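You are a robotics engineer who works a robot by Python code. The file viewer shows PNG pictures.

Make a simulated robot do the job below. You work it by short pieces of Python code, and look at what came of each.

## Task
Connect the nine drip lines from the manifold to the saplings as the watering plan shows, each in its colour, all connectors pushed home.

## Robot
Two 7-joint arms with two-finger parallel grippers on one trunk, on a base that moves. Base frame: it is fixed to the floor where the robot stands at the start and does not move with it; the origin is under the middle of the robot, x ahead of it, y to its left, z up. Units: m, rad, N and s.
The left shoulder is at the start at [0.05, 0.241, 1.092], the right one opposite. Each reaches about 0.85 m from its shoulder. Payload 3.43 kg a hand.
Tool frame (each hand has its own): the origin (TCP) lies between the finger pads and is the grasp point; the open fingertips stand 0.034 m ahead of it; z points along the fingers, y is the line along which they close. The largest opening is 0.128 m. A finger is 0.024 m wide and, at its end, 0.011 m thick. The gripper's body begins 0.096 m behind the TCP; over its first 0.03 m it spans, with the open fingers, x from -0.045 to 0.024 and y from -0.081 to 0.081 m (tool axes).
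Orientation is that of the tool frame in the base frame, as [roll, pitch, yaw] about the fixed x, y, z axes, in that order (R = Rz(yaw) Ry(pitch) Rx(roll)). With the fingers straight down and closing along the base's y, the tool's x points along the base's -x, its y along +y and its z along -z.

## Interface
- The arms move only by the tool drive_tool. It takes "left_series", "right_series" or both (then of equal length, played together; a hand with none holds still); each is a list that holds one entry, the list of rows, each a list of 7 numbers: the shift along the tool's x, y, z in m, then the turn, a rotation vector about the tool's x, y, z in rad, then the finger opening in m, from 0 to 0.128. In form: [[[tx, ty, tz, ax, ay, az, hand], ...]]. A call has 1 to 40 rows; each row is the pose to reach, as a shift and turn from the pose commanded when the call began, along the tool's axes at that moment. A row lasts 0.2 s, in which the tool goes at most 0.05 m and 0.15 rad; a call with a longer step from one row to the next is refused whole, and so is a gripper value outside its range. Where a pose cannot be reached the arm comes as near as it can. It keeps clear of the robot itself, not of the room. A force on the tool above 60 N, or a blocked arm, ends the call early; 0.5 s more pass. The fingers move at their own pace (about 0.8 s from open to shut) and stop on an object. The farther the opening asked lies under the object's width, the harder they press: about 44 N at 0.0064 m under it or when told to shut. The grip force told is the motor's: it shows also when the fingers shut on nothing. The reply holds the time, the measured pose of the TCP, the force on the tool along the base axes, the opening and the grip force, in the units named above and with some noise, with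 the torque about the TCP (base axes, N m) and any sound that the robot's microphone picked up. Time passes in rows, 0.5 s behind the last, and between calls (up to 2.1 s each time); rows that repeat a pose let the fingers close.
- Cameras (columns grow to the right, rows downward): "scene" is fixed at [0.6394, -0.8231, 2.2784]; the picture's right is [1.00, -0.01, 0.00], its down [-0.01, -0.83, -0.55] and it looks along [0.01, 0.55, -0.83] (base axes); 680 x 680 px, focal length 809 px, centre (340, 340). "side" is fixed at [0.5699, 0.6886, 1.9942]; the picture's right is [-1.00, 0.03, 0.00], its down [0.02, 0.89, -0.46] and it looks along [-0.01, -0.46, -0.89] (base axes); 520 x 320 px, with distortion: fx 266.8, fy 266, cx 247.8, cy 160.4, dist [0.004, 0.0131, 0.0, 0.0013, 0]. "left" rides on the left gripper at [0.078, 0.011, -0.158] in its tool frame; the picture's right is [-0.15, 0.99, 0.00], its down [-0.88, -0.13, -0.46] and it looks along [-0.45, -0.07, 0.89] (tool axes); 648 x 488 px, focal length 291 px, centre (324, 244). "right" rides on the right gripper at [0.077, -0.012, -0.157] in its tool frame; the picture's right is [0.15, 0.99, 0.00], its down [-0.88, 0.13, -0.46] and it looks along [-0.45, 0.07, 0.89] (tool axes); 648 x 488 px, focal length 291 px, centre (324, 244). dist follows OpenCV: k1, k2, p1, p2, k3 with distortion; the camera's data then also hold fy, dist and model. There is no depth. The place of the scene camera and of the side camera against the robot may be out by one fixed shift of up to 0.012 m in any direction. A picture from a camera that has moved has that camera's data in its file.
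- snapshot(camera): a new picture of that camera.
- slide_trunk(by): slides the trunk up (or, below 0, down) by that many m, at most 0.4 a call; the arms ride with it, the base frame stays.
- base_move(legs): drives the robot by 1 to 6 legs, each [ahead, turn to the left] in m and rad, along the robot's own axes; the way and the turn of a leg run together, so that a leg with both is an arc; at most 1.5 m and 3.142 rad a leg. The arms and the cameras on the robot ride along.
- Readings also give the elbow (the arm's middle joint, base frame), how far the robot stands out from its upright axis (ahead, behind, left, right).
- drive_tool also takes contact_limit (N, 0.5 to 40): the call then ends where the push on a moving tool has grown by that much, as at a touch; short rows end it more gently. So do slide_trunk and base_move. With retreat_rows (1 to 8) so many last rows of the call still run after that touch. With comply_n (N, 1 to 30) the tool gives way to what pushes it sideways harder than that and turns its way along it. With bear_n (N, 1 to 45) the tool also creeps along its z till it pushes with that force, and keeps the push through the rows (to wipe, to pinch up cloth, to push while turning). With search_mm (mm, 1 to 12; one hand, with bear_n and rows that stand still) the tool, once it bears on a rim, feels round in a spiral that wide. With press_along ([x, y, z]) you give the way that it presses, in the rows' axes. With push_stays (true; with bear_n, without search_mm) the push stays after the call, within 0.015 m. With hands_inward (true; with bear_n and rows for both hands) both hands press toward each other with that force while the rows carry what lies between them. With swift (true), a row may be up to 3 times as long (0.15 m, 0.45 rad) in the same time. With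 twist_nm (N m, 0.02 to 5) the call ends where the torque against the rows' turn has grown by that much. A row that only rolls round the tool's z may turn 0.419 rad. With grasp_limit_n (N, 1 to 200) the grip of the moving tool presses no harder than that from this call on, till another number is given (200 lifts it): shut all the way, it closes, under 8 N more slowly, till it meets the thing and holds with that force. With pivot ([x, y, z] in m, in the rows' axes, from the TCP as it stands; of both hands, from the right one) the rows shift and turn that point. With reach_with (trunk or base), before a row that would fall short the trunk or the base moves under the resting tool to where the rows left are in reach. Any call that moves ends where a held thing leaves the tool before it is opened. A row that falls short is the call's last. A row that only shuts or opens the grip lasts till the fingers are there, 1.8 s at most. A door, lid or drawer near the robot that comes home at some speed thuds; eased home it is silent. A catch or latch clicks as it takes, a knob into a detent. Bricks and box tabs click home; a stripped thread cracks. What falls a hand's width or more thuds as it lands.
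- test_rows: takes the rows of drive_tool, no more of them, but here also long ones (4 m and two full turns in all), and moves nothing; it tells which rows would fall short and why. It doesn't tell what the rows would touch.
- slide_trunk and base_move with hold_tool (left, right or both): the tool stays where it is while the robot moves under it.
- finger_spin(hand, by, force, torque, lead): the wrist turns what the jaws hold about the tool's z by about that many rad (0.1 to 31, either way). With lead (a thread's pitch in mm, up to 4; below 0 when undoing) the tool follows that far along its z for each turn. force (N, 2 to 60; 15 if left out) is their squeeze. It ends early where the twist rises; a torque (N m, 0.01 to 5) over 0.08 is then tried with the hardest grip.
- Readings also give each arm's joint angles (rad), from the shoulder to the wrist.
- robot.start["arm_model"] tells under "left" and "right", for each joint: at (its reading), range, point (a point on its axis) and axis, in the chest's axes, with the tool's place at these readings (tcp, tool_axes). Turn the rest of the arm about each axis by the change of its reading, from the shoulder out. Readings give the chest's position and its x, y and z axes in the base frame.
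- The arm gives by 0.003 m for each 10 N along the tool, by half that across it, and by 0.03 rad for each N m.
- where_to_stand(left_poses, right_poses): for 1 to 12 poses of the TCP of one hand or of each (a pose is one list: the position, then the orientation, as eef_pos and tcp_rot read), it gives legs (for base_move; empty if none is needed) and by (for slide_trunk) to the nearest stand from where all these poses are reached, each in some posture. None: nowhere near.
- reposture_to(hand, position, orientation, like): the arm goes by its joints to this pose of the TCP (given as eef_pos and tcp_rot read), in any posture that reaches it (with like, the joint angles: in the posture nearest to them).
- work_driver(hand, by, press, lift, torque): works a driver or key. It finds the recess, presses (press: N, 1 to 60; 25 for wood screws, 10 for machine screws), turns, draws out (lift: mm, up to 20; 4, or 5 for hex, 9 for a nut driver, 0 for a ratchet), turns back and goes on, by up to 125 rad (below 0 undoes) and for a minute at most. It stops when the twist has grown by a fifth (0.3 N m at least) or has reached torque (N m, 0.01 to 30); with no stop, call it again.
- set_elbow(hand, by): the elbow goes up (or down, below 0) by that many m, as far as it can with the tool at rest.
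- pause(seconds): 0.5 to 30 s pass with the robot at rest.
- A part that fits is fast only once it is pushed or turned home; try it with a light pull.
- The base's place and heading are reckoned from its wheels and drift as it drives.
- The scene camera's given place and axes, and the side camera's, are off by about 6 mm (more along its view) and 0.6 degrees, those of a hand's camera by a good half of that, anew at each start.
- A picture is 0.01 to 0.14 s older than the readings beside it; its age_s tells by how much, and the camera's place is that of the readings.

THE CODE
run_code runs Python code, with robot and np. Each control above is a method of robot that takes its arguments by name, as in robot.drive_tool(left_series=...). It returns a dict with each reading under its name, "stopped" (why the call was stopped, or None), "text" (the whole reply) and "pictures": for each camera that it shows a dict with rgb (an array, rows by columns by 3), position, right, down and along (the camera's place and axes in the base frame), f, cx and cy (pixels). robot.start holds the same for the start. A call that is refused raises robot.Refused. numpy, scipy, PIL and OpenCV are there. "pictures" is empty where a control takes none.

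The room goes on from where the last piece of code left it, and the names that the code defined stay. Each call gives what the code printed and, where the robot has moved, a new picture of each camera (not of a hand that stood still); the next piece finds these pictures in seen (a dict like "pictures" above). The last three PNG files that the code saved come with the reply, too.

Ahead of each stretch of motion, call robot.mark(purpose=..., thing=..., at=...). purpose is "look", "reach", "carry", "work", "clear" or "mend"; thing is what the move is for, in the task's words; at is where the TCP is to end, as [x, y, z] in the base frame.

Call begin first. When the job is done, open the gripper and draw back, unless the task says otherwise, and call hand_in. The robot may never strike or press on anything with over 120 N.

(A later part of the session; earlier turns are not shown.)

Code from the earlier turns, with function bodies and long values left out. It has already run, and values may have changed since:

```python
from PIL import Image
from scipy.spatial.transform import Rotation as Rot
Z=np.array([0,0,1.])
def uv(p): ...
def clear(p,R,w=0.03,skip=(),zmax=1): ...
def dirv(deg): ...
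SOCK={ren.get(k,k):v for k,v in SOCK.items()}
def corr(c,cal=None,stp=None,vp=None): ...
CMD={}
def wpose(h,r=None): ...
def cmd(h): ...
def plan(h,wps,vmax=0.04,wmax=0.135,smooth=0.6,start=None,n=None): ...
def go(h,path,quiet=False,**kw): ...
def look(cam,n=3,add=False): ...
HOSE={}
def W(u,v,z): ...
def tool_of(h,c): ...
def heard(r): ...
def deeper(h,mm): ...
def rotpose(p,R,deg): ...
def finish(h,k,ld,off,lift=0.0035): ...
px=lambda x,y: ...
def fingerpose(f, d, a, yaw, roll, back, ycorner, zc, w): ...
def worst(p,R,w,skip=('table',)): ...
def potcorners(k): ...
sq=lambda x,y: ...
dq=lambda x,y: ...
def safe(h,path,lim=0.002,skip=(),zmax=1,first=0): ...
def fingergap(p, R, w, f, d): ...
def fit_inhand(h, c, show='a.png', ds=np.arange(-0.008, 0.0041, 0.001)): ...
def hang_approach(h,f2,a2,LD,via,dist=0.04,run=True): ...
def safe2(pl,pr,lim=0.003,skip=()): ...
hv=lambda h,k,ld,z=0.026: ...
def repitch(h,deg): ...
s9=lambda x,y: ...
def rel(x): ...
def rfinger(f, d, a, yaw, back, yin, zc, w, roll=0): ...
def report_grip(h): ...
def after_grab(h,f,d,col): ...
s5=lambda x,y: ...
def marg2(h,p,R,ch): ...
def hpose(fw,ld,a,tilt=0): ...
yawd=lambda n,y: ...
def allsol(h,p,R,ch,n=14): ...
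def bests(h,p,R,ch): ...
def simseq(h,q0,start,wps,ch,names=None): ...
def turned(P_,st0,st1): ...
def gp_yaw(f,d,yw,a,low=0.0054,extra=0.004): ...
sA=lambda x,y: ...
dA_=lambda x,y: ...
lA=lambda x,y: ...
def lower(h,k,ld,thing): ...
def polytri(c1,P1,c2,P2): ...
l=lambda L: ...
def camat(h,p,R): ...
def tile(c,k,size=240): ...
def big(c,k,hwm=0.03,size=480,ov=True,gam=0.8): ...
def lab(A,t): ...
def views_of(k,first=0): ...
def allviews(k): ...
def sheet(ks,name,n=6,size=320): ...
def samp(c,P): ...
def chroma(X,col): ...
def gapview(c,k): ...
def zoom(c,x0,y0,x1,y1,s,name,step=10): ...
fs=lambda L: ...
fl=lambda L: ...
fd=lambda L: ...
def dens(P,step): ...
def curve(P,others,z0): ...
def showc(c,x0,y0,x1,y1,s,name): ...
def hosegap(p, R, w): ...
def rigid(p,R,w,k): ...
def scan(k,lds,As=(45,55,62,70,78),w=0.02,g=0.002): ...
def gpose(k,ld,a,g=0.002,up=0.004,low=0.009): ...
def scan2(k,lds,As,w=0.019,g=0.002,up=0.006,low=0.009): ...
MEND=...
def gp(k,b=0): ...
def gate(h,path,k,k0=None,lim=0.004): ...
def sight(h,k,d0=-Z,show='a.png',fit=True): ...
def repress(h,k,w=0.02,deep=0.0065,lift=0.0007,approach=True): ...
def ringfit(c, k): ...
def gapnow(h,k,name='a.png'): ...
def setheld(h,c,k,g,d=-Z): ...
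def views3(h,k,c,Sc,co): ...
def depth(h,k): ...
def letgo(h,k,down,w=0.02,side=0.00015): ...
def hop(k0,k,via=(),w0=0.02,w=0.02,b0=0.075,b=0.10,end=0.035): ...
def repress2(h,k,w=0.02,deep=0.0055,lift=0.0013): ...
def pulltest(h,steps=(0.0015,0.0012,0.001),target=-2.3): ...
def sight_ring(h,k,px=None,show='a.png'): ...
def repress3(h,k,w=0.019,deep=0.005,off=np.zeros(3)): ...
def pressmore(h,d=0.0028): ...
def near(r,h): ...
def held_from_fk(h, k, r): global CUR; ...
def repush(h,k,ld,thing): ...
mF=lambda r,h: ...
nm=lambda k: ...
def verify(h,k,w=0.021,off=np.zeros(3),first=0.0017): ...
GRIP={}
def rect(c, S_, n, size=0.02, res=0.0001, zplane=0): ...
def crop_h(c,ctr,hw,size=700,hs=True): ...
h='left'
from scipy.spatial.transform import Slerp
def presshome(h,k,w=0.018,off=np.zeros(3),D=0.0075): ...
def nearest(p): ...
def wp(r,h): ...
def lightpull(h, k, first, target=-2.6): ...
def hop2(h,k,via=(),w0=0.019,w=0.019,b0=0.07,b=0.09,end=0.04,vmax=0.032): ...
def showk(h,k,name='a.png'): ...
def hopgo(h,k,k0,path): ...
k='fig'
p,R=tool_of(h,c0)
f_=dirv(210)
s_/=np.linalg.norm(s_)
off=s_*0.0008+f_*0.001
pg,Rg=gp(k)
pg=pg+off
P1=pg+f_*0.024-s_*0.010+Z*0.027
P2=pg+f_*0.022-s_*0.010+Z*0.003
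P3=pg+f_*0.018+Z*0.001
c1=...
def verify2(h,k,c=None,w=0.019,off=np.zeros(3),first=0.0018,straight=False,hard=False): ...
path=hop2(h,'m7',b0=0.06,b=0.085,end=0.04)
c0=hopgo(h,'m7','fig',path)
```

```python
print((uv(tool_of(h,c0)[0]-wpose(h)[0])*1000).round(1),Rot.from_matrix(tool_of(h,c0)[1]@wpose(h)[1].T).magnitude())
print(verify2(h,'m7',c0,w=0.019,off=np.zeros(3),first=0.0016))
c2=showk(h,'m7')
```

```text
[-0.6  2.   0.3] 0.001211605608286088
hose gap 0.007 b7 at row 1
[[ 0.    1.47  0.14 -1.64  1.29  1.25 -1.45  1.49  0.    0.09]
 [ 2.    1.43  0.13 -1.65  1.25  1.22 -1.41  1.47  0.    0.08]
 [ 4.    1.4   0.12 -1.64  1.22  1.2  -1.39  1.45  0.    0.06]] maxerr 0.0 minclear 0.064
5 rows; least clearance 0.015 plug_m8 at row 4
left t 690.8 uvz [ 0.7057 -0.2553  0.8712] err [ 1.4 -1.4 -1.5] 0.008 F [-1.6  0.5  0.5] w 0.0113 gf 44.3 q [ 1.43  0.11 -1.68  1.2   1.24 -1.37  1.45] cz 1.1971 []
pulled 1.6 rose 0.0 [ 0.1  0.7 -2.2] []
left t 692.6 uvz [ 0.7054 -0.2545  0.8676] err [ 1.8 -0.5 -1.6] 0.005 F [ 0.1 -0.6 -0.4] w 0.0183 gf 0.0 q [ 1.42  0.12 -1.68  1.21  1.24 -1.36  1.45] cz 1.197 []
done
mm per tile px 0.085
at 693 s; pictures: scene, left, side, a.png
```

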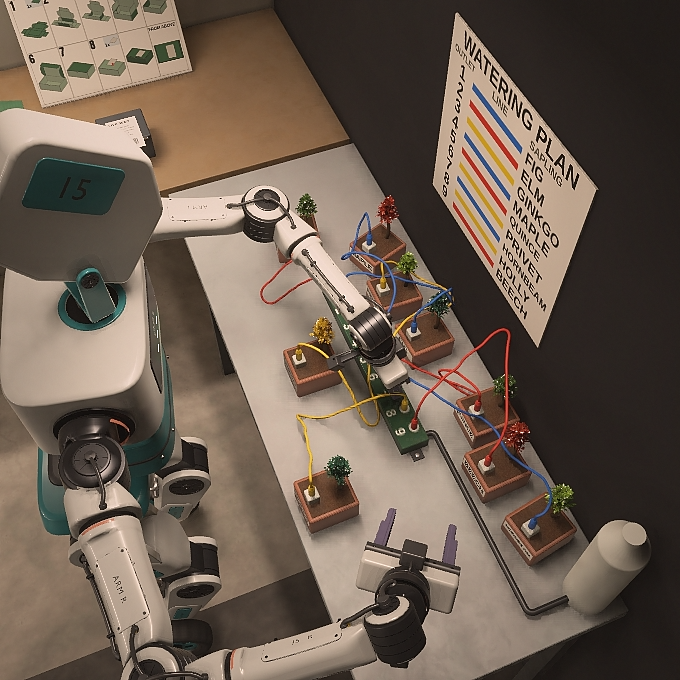

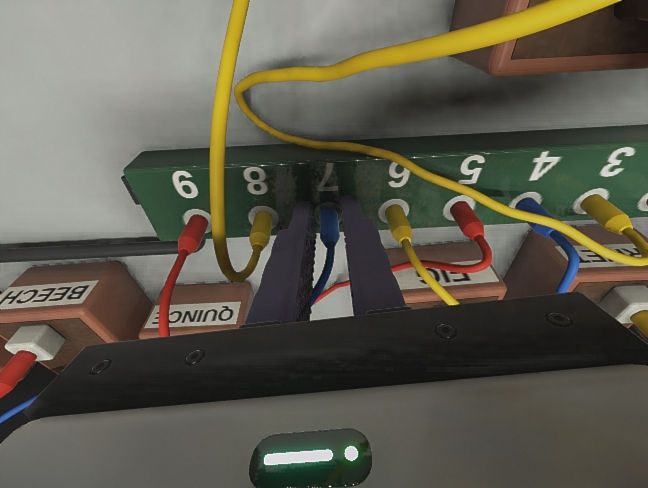

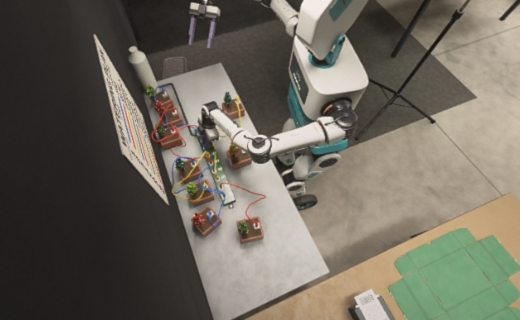

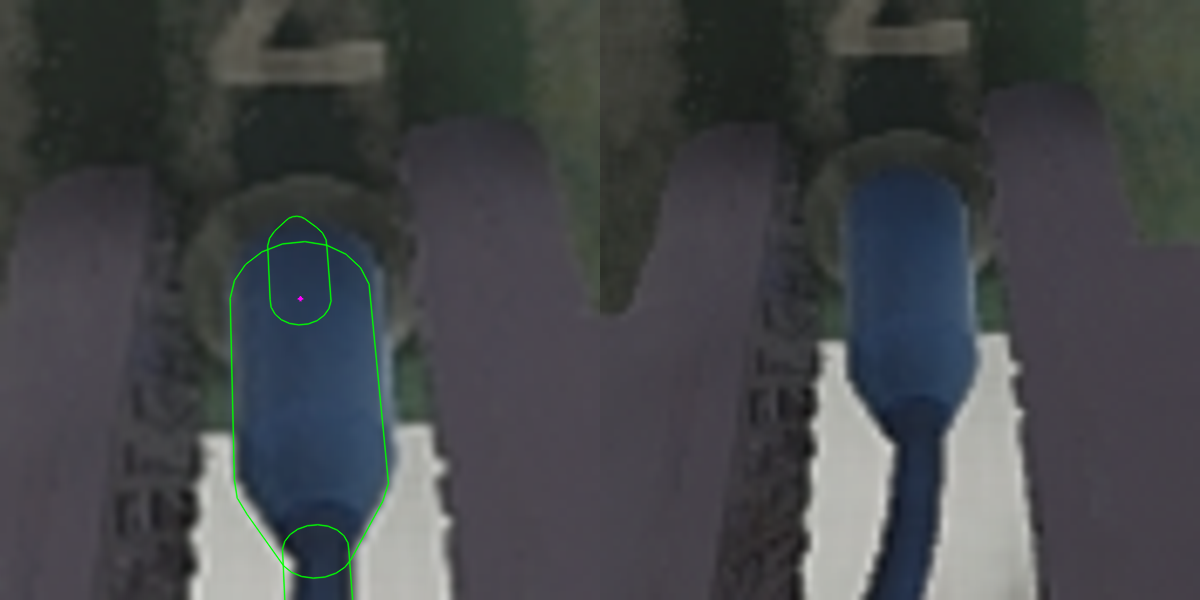

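```python
MEND['m2']=(201,67,0.0002,0.006)
p,R=cmd(h);pg,Rg=gp('m2',0.09);sl=Slerp([0,1],Rot.from_matrix([R,Rg]))
path=hop2(h,'m2',via=[(W(0.695,-0.19,1.0),sl(0.15).as_matrix(),0.018),(W(0.685,-0.08,1.0),sl(0.6).as_matrix(),0.018)],b0=0.09,b=0.085,end=0.04,w=0.018,vmax=0.036)
print([(int(rigid(p,R,w,'m2')[0]*1000),rigid(p,R,w,'m2')[1]) for p,R,w in path])
c0=hopgo(h,'m2','m7',path)
```

```text
[(2, 'plug_m7'), (3, 'plug_m7'), (25, 'plug_m7'), (49, 'plug_m6'), (53, 'tree_ginkgo'), (45, 'tree_ginkgo'), (47, 'tree_ginkgo'), (49, 'tree_ginkgo'), (50, 'tree_ginkgo'), (27, 'plug_m3'), (15, 'plug_m3'), (16, 'plug_m3')]
[(6, 'b7'), (9, 'b7'), (28, 'y8'), (47, 'y6'), (57, 'y6'), (61, 'y6'), (71, 'y6'), (73, 'b4'), (48, 'r2'), (14, 'r2'), (3, 'r2'), (2, 'r2')]
hose gap 0.002 r2 at row 11
[[ 0.    1.45  0.13 -1.66  1.25  1.24 -1.4   1.47  0.    0.07]
 [ 5.    1.68  0.44 -1.62  1.63  1.38 -1.56  1.57  0.    0.17]
 [11.    1.54  0.77 -1.76  1.92  1.08 -1.45  1.78  0.    0.09]] maxerr 0.0 minclear 0.075
12 rows; least clearance 0.016 plug_m3 at row 10
left t 695.4 uvz [ 0.6875 -0.0362  0.9063] err [ 1.6 -2.3 -3.3] 0.004 F [-1.2 -0.2 -0.7] w 0.0183 gf 0.1 q [ 1.5   0.77 -1.72  1.91  1.06 -1.47  1.77] cz 1.1974 []
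mm per tile px 0.101
at 695 s; pictures: scene, left, side, a.png
```

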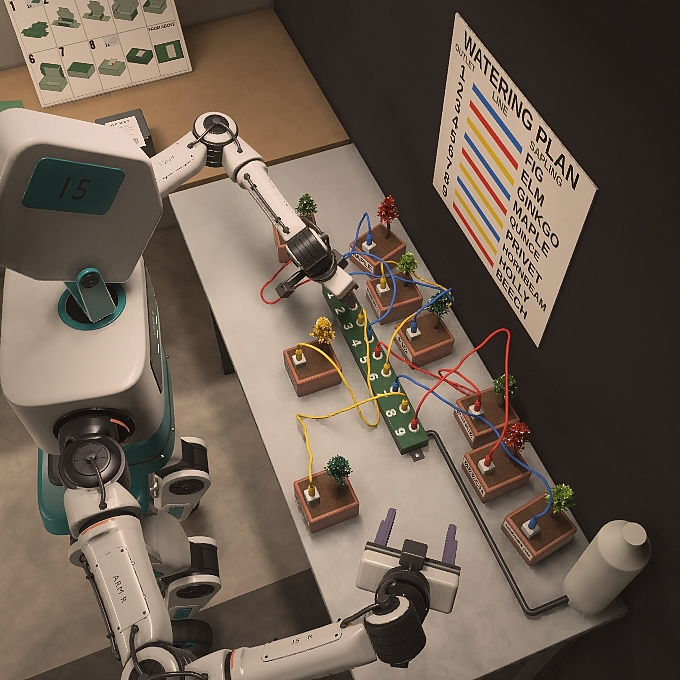

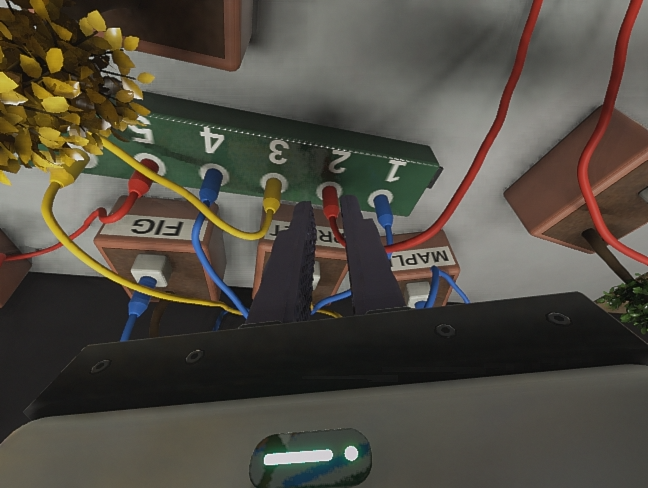

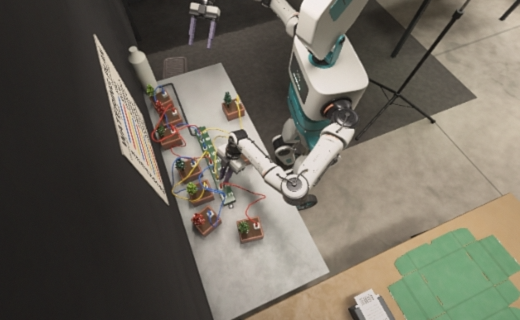

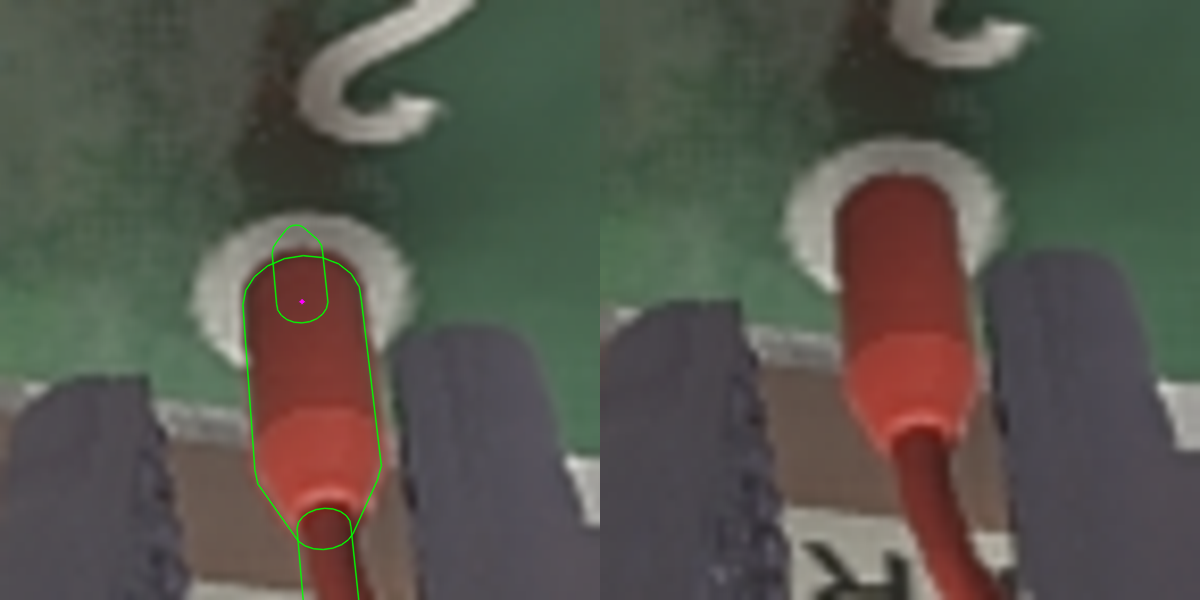

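```python
print((uv(tool_of(h,c0)[0]-wpose(h)[0])*1000).round(1))
p,R=gp('m2');print(clear(p-Z*0.004,R,0.018,skip=tuple(HOSE)+('manifold','table')+tuple('plug_m%d'%i for i in range(1,10))))
print(verify2(h,'m2',c0,w=0.018,first=0.0016))
c2=showk(h,'m2')
```

```text
[-1.3  0.9  1. ]
(np.float64(0.018192697444109472), 'tree_ginkgo')
hose gap 0.002 r2 at row 1
[[ 0.    1.48  0.77 -1.71  1.9   1.05 -1.47  1.76  0.    0.08]
 [ 2.    1.43  0.77 -1.7   1.86  1.   -1.44  1.74  0.    0.07]
 [ 4.    1.39  0.77 -1.69  1.84  0.97 -1.42  1.73  0.    0.06]] maxerr 0.0 minclear 0.058
5 rows; least clearance 0.013 plug_m3 at row 3
left t 698.1 uvz [ 0.6997 -0.0286  0.8736] err [-0.7 -0.3  0.8] 0.002 F [ 1.1 -0.4 -0.5] w 0.0116 gf 44.1 q [ 1.44  0.77 -1.74  1.84  1.   -1.4   1.74] cz 1.1973 []
pulled 1.6 rose 0.0 [ 2.3 -2.2 -2.4] []
left t 700.1 uvz [ 0.6998 -0.0281  0.8702] err [-0.   0.5  0.9] 0.008 F [ 0.7 -0.2 -0.5] w 0.0186 gf 0.0 q [ 1.42  0.77 -1.74  1.84  0.98 -1.39  1.75] cz 1.1973 []
done
mm per tile px 0.087
at 700 s; pictures: scene, left, side, a.png
```

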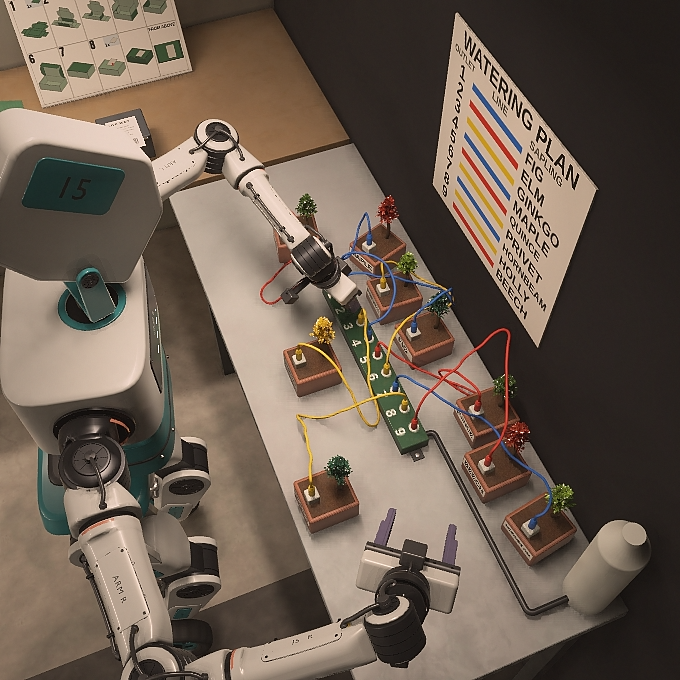

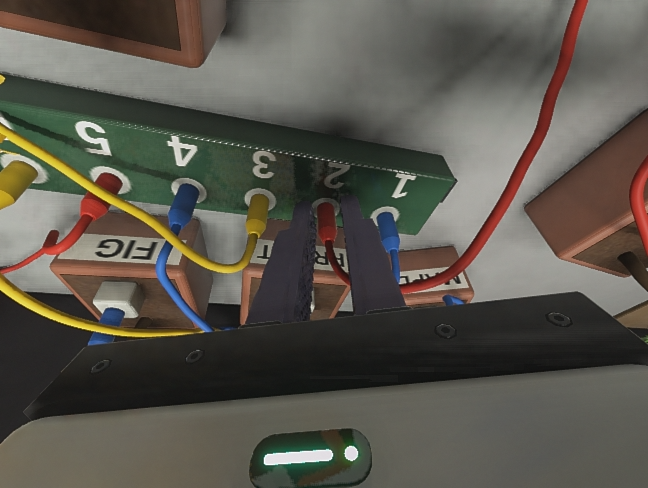

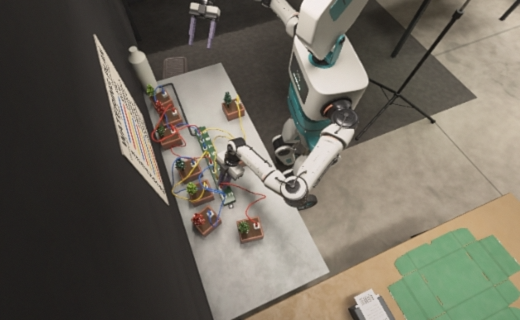

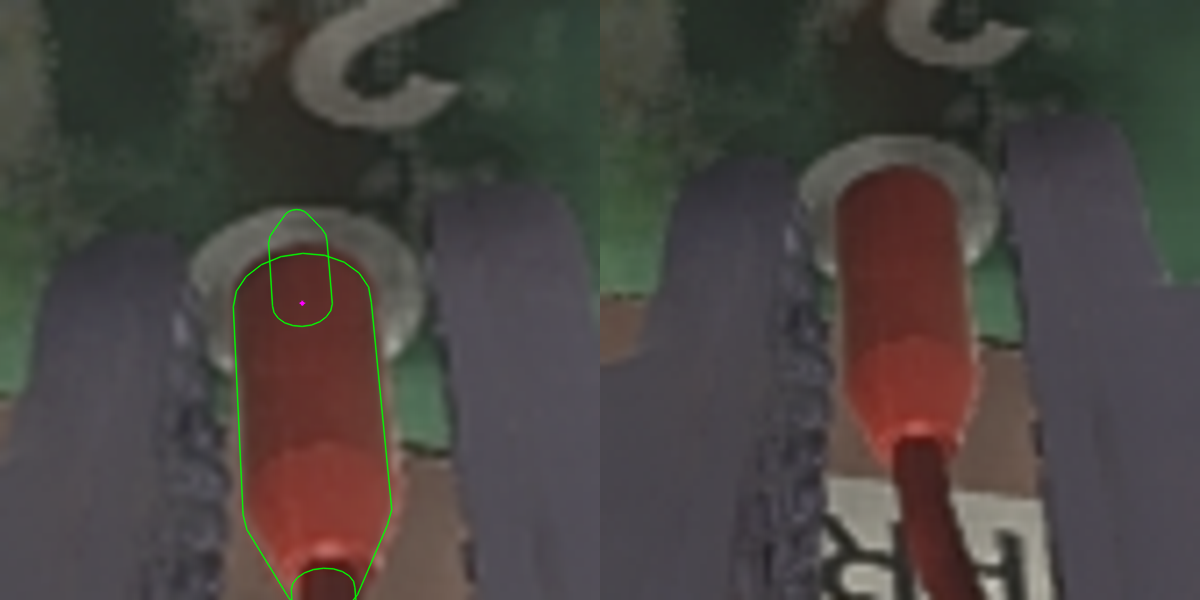

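```python
cA=corr(look(h,10))
T=[]
for k in('m4','m3','m1'):
    for c in(c0,cA):
        cc_=ringfit(c,k);print(k,gapview(cc_,k))
    T.append(lab(big(cc_,k,ov=False,size=500,gam=0.7),k))
Image.fromarray(np.hstack(T)).save('a.png')
Image.fromarray(np.hstack([rect(ringfit(c,k),SOCK[k],(lambda n:n/np.linalg.norm(n))((c['position']-SOCK[k])*[1,1,0]),0.018) for c in(c0,) for k in('m4','m3','m2','m1')])).save('b.png')
```

```text
m4 (array([-0.7, -0.8, -1. ]), np.float64(50.36494841294197), np.float64(0.01090000000000001))
m4 (array([-0.9, -0.8, -1. ]), np.float64(45.49433464748932), np.float64(0.01100000000000001))
m3 (array([-0.1, -0.1, -0.6]), np.float64(51.431653970910624), None)
m3 None
m1 (array([0.2, 0.4, 0.3]), np.float64(46.79322442932831), np.float64(0.01100000000000001))
m1 (array([0.2, 0.4, 0.1]), np.float64(42.76196871651218), np.float64(0.011100000000000011))
at 700 s; pictures: a.png, b.png
```

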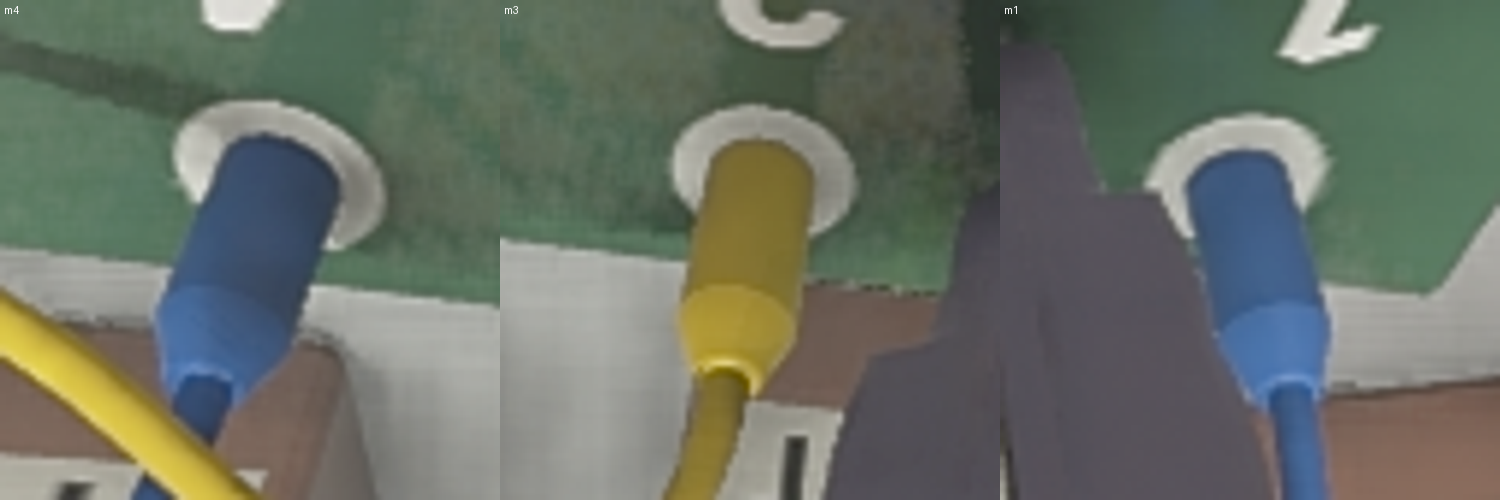

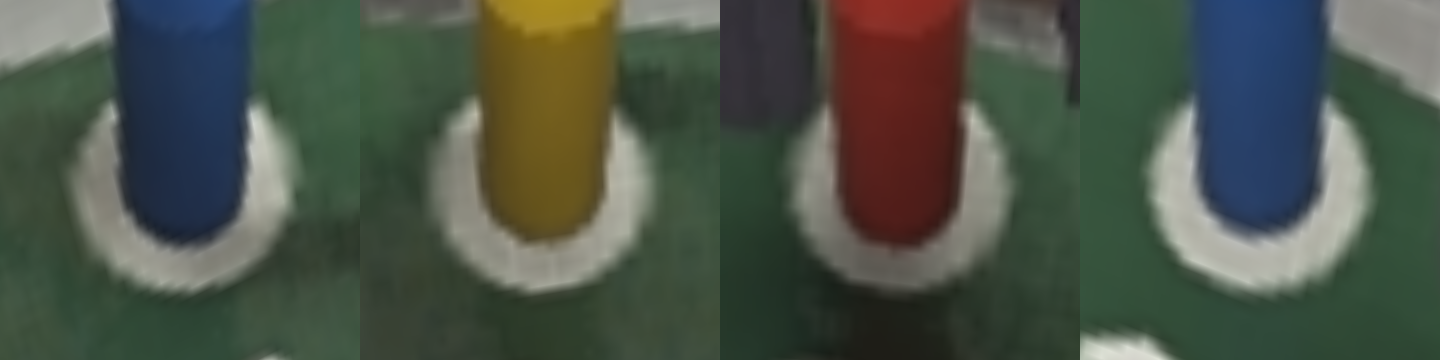

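```python
MEND['m1']=(139,55,0.001,0.005)
p,R=cmd(h);pg,Rg=gp('m1',0.09);sl=Slerp([0,1],Rot.from_matrix([R,Rg]))
path=hop2(h,'m1',via=[(W(0.66,0.015,0.985),sl(0.55).as_matrix(),0.018)],b0=0.085,b=0.085,end=0.04,w=0.018,w0=0.018,vmax=0.036)
print([(int(rigid(p,R,w,'m1')[0]*1000),rigid(p,R,w,'m1')[1]) for p,R,w in path])
c0=hopgo(h,'m1','m2',path)
```

```text
[(2, 'plug_m2'), (8, 'plug_m2'), (27, 'tree_ginkgo'), (37, 'tree_ginkgo'), (49, 'plug_m2'), (58, 'plug_m2'), (66, 'plug_m2'), (68, 'plug_m2'), (65, 'plug_m2'), (65, 'plug_m2'), (46, 'tree_elm'), (27, 'tree_elm'), (22, 'tree_elm')]
[(3, 'r2'), (5, 'r2'), (8, 'r2'), (16, 'r2'), (17, 'r2'), (22, 'r2'), (28, 'r2'), (26, 'r2'), (15, 'r2'), (9, 'r2'), (11, 'r2'), (7, 'r2'), (6, 'r2')]
hose gap 0.003 r2 at row 0
[[ 0.    1.43  0.77 -1.71  1.87  1.   -1.43  1.75  0.    0.06]
 [ 6.    1.56  1.2  -1.6   2.23  1.1  -1.28  1.13  0.    0.16]
 [12.    1.27  1.4  -1.58  2.03  1.26 -0.72  0.2   0.    0.12]] maxerr 0.0 minclear 0.065
13 rows; least clearance 0.014 plug_m3 at row 0
left t 703.2 uvz [0.6823 0.0536 0.9042] err [0.2 2.  0.1] 0.003 F [0.5 1.2 0.2] w 0.0186 gf 0.1 q [ 1.39  1.4  -1.72  2.02  1.27 -0.68  0.2 ] cz 1.2008 []
mm per tile px 0.101
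at 703 s; pictures: scene, left, side, a.png
```

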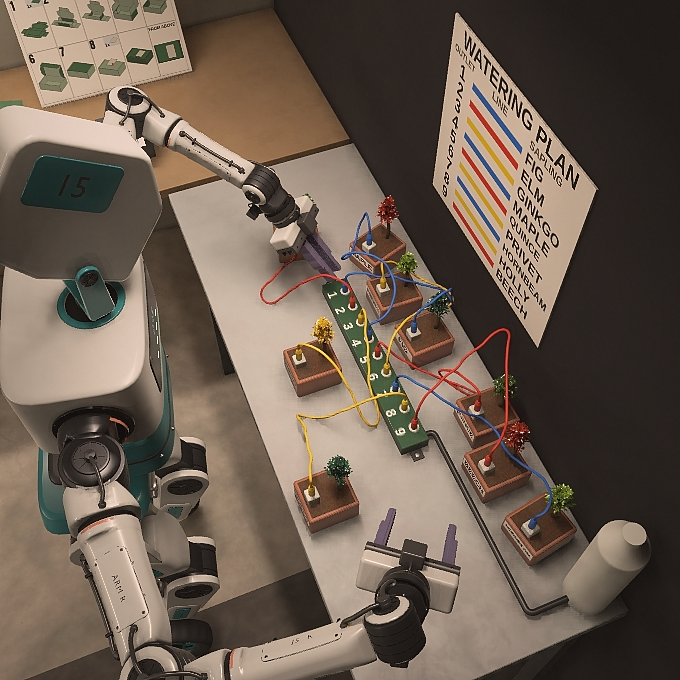

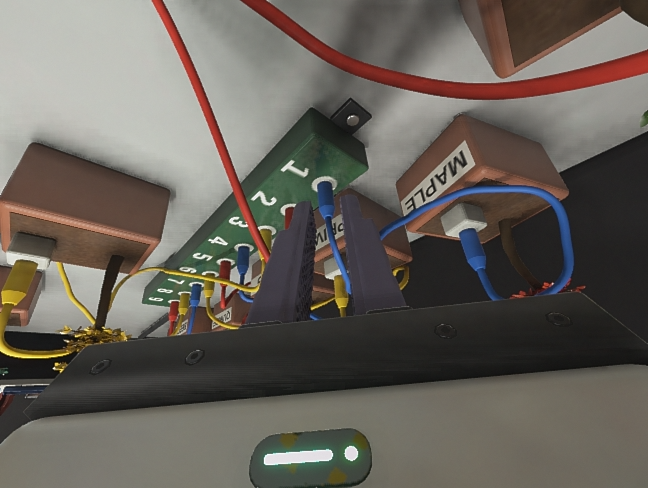

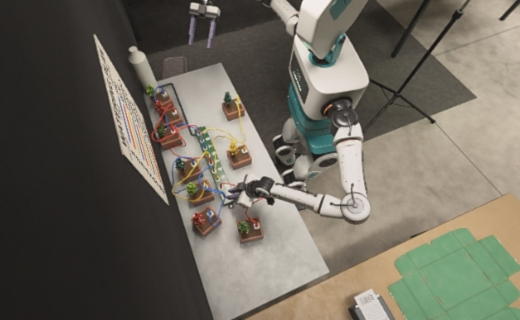

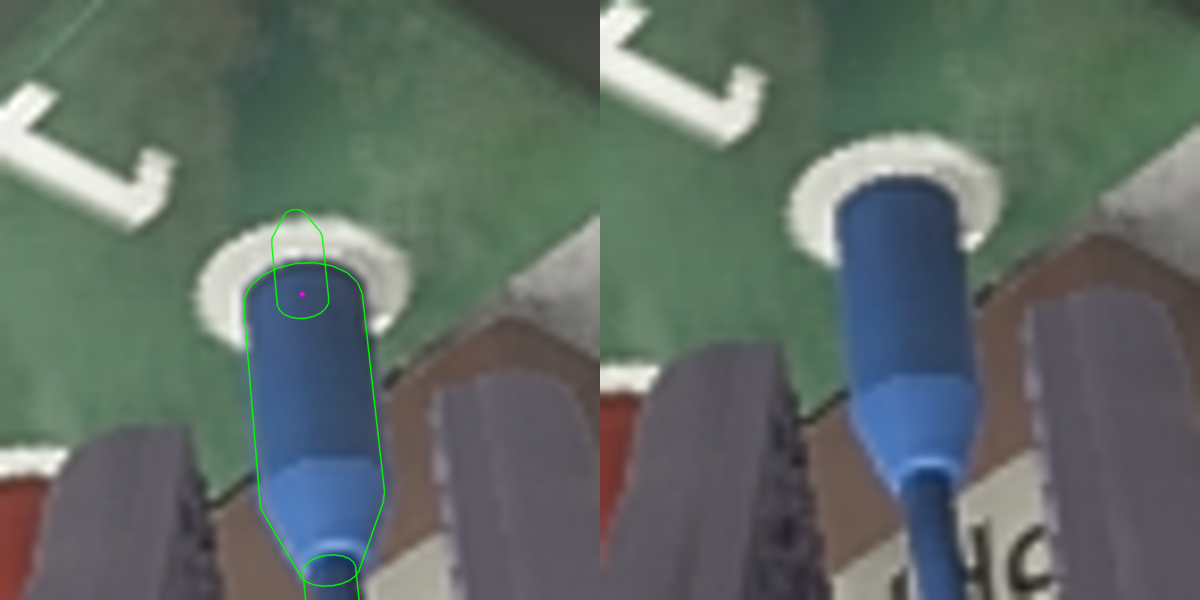

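```python
print((uv(tool_of(h,c0)[0]-wpose(h)[0])*1000).round(1))
print(verify2(h,'m1',c0,w=0.019,first=0.0014,hard=True))
c2=showk(h,'m1');print(gapview(c0,'m1'),gapview(c2,'m1'))
```

```text
[ 1.4 -0.7 -0.4]
hose gap 0.006 r2 at row 4
[[ 0.    1.35  1.38 -1.69  2.    1.26 -0.68  0.21  0.    0.12]
 [ 2.    1.27  1.32 -1.65  1.95  1.21 -0.66  0.24  0.    0.1 ]
 [ 4.    1.21  1.29 -1.6   1.92  1.19 -0.65  0.24  0.    0.09]] maxerr 0.0 minclear 0.094
5 rows; least clearance 0.020 tree_elm at row 1
left t 706.0 uvz [0.6982 0.0362 0.8717] err [-1.2 -0.4  0.4] 0.004 F [1.8 1.  0.1] w 0.0111 gf 43.9 q [ 1.43  1.29 -1.85  1.94  1.2  -0.61  0.29] cz 1.1949 []
pulled 1.4 rose 0.0 [ 0.8  0.5 -0.3] []
pulled 2.6 rose 0.6 [ 1.  -0.3 -4.2] []
left t 709.2 uvz [0.6976 0.0371 0.8703] err [-0.2 -1.2  7.5] 0.017 F [-0.9  1.9  7.9] w 0.0104 gf 44.0 q [ 1.42  1.29 -1.85  1.94  1.19 -0.58  0.28] cz 1.1972 []
press [-1.2  2.4  8.5] sank 1.4
left t 710.0 uvz [0.6972 0.0371 0.8701] err [-0.5 -1.2 10.1] 0.023 F [ 0.3  2.9 11.3] w 0.0104 gf 44.1 q [ 1.41  1.3  -1.84  1.94  1.18 -0.58  0.3 ] cz 1.1972 []
[-0.6  3.4 11.5] sank 0.2
left t 711.5 uvz [0.696  0.0381 0.8657] err [-1.6 -0.7  1.2] 0.004 F [-0.8  0.2 -0.1] w 0.0195 gf 0.1 q [ 1.41  1.29 -1.85  1.94  1.18 -0.59  0.29] cz 1.1966 []
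done
mm per tile px 0.087
(array([0.2, 0.5, 0.6]), np.float64(39.16185171592226), np.float64(0.01090000000000001)) (array([-0.1, -0.4, -0.4]), np.float64(34.27113572976343), np.float64(0.01100000000000001))
at 712 s; pictures: scene, left, side, a.png
```

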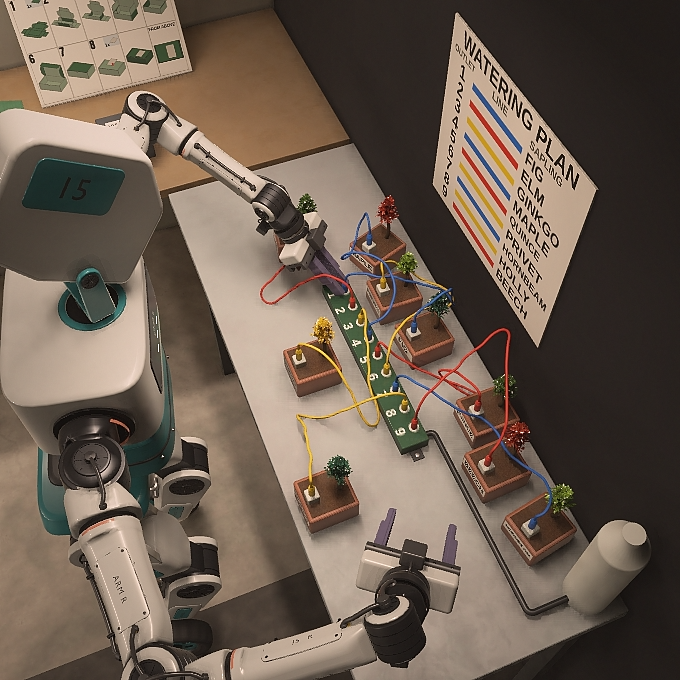

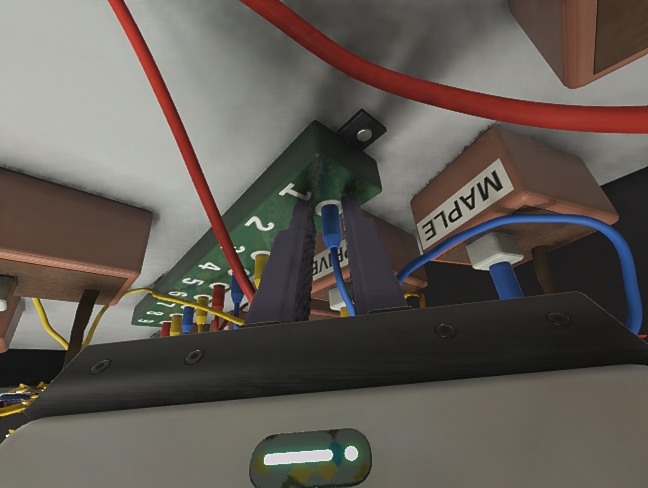

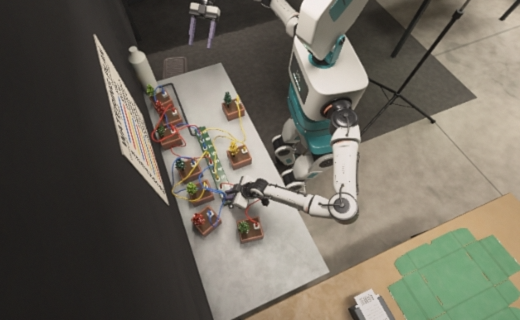

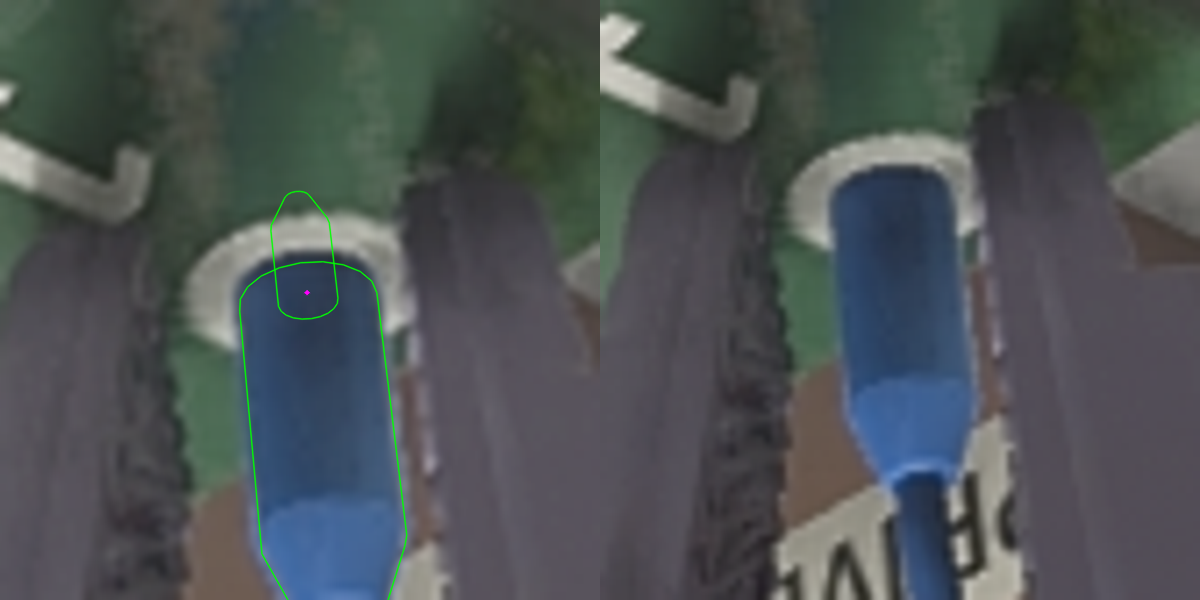

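```python
MEND['maple']=(190,60,0.0002,0.005)
p,R=cmd(h);pg,Rg=gp('maple',0.08);sl=Slerp([0,1],Rot.from_matrix([R,Rg]))
path=hop2(h,'maple',via=[(W(0.68,0.055,0.99),sl(0.3).as_matrix(),0.019),(W(0.715,0.07,1.015),sl(0.75).as_matrix(),0.019)],b0=0.06,b=0.08,end=0.04,w=0.019,w0=0.019,vmax=0.036)
print([(int(rigid(p,R,w,'maple')[0]*1000),rigid(p,R,w,'maple')[1]) for p,R,w in path])
print([(int(hosegap(p,R,w)[0]*1000),str(hosegap(p,R,w)[1])) for p,R,w in path])
gate(h,path,'maple','m1')
```

```text
[(3, 'plug_m1'), (15, 'plug_m1'), (31, 'plug_m1'), (54, 'plug_m1'), (68, 'plug_m1'), (74, 'plug_m1'), (81, 'plug_m1'), (81, 'tree_maple'), (62, 'tree_maple'), (47, 'tree_maple'), (42, 'tree_maple')]
[(7, 'r2'), (7, 'r2'), (15, 'r2'), (29, 'b4'), (39, 'b4'), (39, 'b4'), (39, 'b4'), (34, 'b4'), (31, 'b4'), (12, 'b4'), (6, 'b4')]
hose gap 0.007 b4 at row 10
[[ 0.    1.39  1.33 -1.79  1.96  1.23 -0.62  0.24  0.    0.1 ]
 [ 5.    1.52  1.33 -1.5   2.12  1.18 -1.19  0.82  0.    0.21]
 [10.    1.43  1.09 -1.5   1.82  1.01 -1.3   1.17  0.    0.17]] maxerr 0.0 minclear 0.099
11 rows; least clearance 0.018 tree_elm at row 0
at 712 s; pictures: scene, side
```

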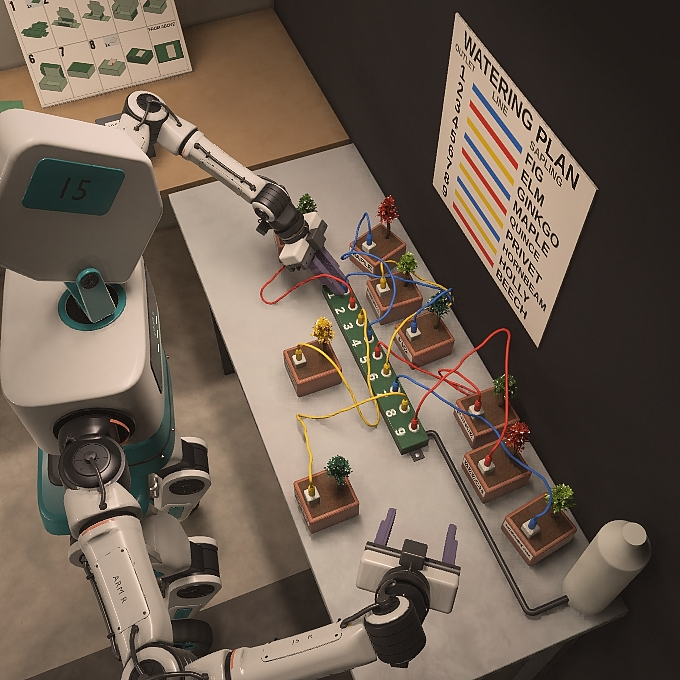

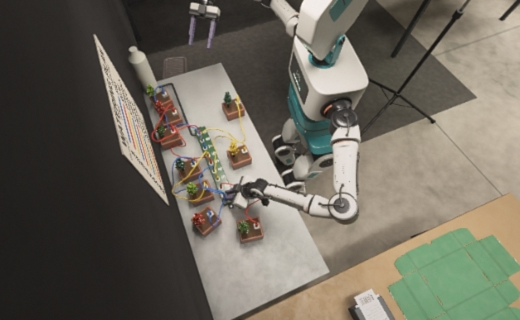

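```python
c0=hopgo(h,'maple','m1',path)
```

```text
[(7, 'r2'), (7, 'r2'), (15, 'r2'), (29, 'b4'), (39, 'b4'), (39, 'b4'), (39, 'b4'), (34, 'b4'), (31, 'b4'), (12, 'b4'), (6, 'b4')]
hose gap 0.007 b4 at row 10
[[ 0.    1.39  1.33 -1.79  1.96  1.23 -0.62  0.24  0.    0.1 ]
 [ 5.    1.52  1.33 -1.5   2.12  1.18 -1.19  0.82  0.    0.21]
 [10.    1.43  1.09 -1.5   1.82  1.01 -1.3   1.17  0.    0.17]] maxerr 0.0 minclear 0.099
11 rows; least clearance 0.018 tree_elm at row 0
left t 714.1 uvz [0.7625 0.0834 0.9576] err [-3.3 -1.8  1.7] 0.007 F [-0.6 -0.5  0.4] w 0.0195 gf 0.2 q [ 1.57  1.09 -1.69  1.84  1.04 -1.25  1.22] cz 1.1998 []
mm per tile px 0.103
at 714 s; pictures: scene, left, side, a.png
```

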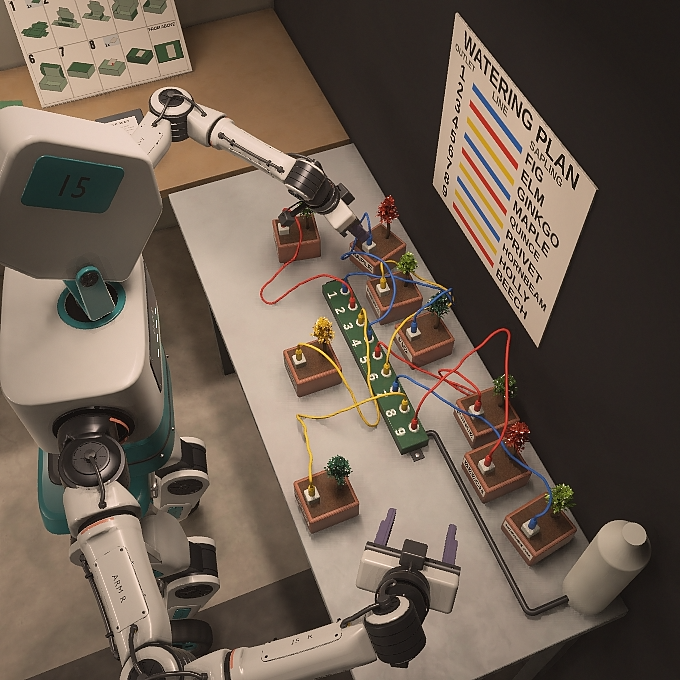

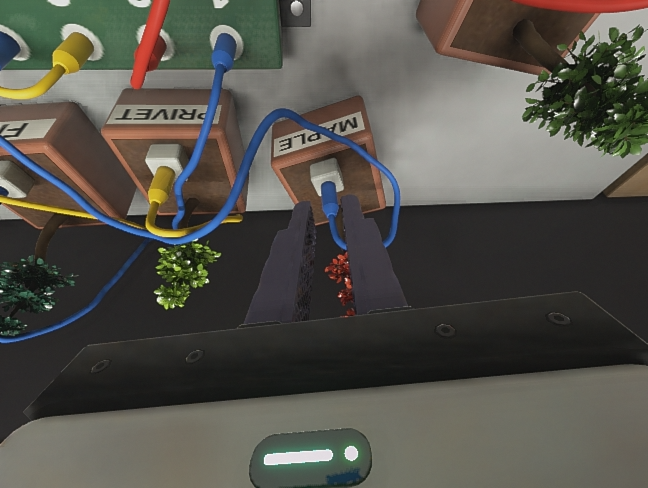

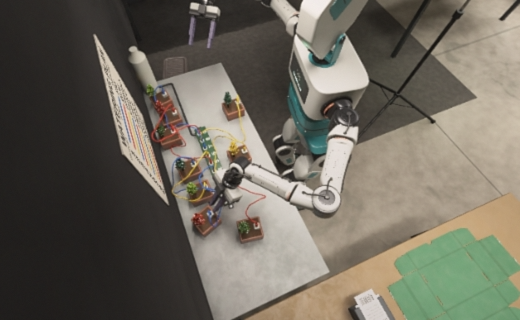

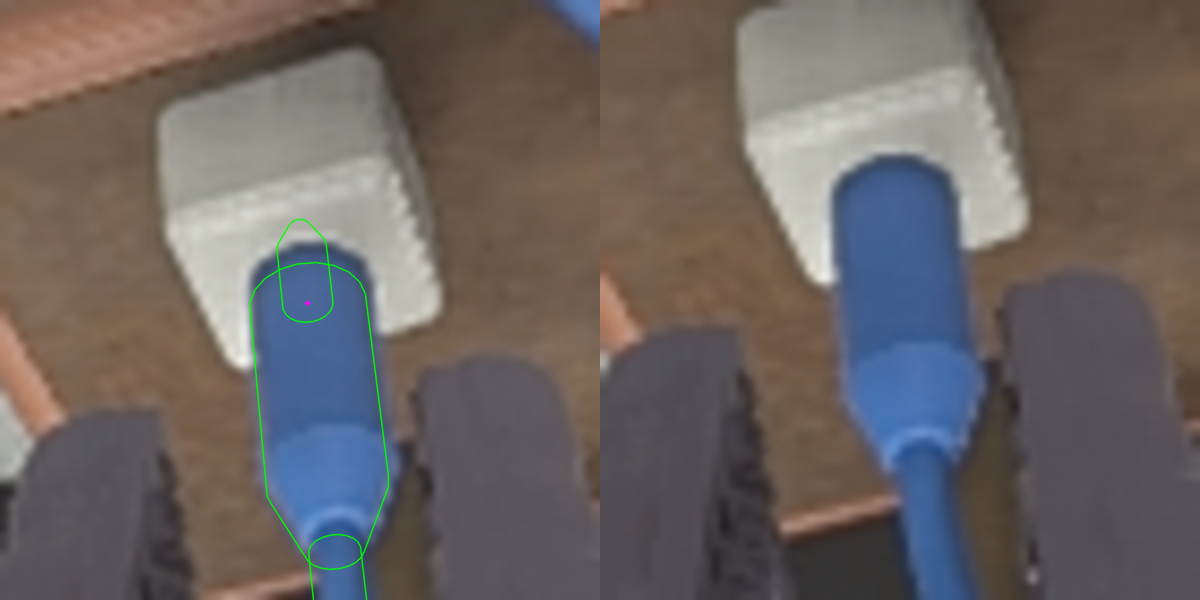

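```python
off=c0['right']*0.0005+dirv(190)*0.002-Z*0.0005
print(verify2(h,'maple',c0,w=0.019,off=off,first=0.0016))
c2=showk(h,'maple')
```

```text
hose gap 0.006 b4 at row 2
[[ 0.    1.54  1.09 -1.67  1.83  1.03 -1.25  1.22  0.    0.17]
 [ 2.    1.48  1.07 -1.63  1.78  1.01 -1.22  1.2   0.    0.16]
 [ 5.    1.4   1.05 -1.58  1.72  0.98 -1.19  1.18  0.    0.14]] maxerr 0.0 minclear 0.141
6 rows; least clearance 0.028 pot_maple at row 5
left t 717.0 uvz [0.7848 0.09   0.9198] err [ 1.3  1.2 -1. ] 0.006 F [-1.2 -0.8 -0.5] w 0.0113 gf 43.5 q [ 1.49  1.05 -1.7   1.72  1.   -1.14  1.21] cz 1.1998 []
pulled 1.6 rose 0.1 [ 0.5 -0.4 -2.5] []
left t 718.8 uvz [0.7846 0.0889 0.9161] err [ 2.1  0.4 -1.2] 0.005 F [-0.2 -0.5 -0.9] w 0.0195 gf 0.0 q [ 1.48  1.05 -1.7   1.72  1.   -1.14  1.22] cz 1.1997 []
done
mm per tile px 0.086
at 719 s; pictures: scene, left, side, a.png
```

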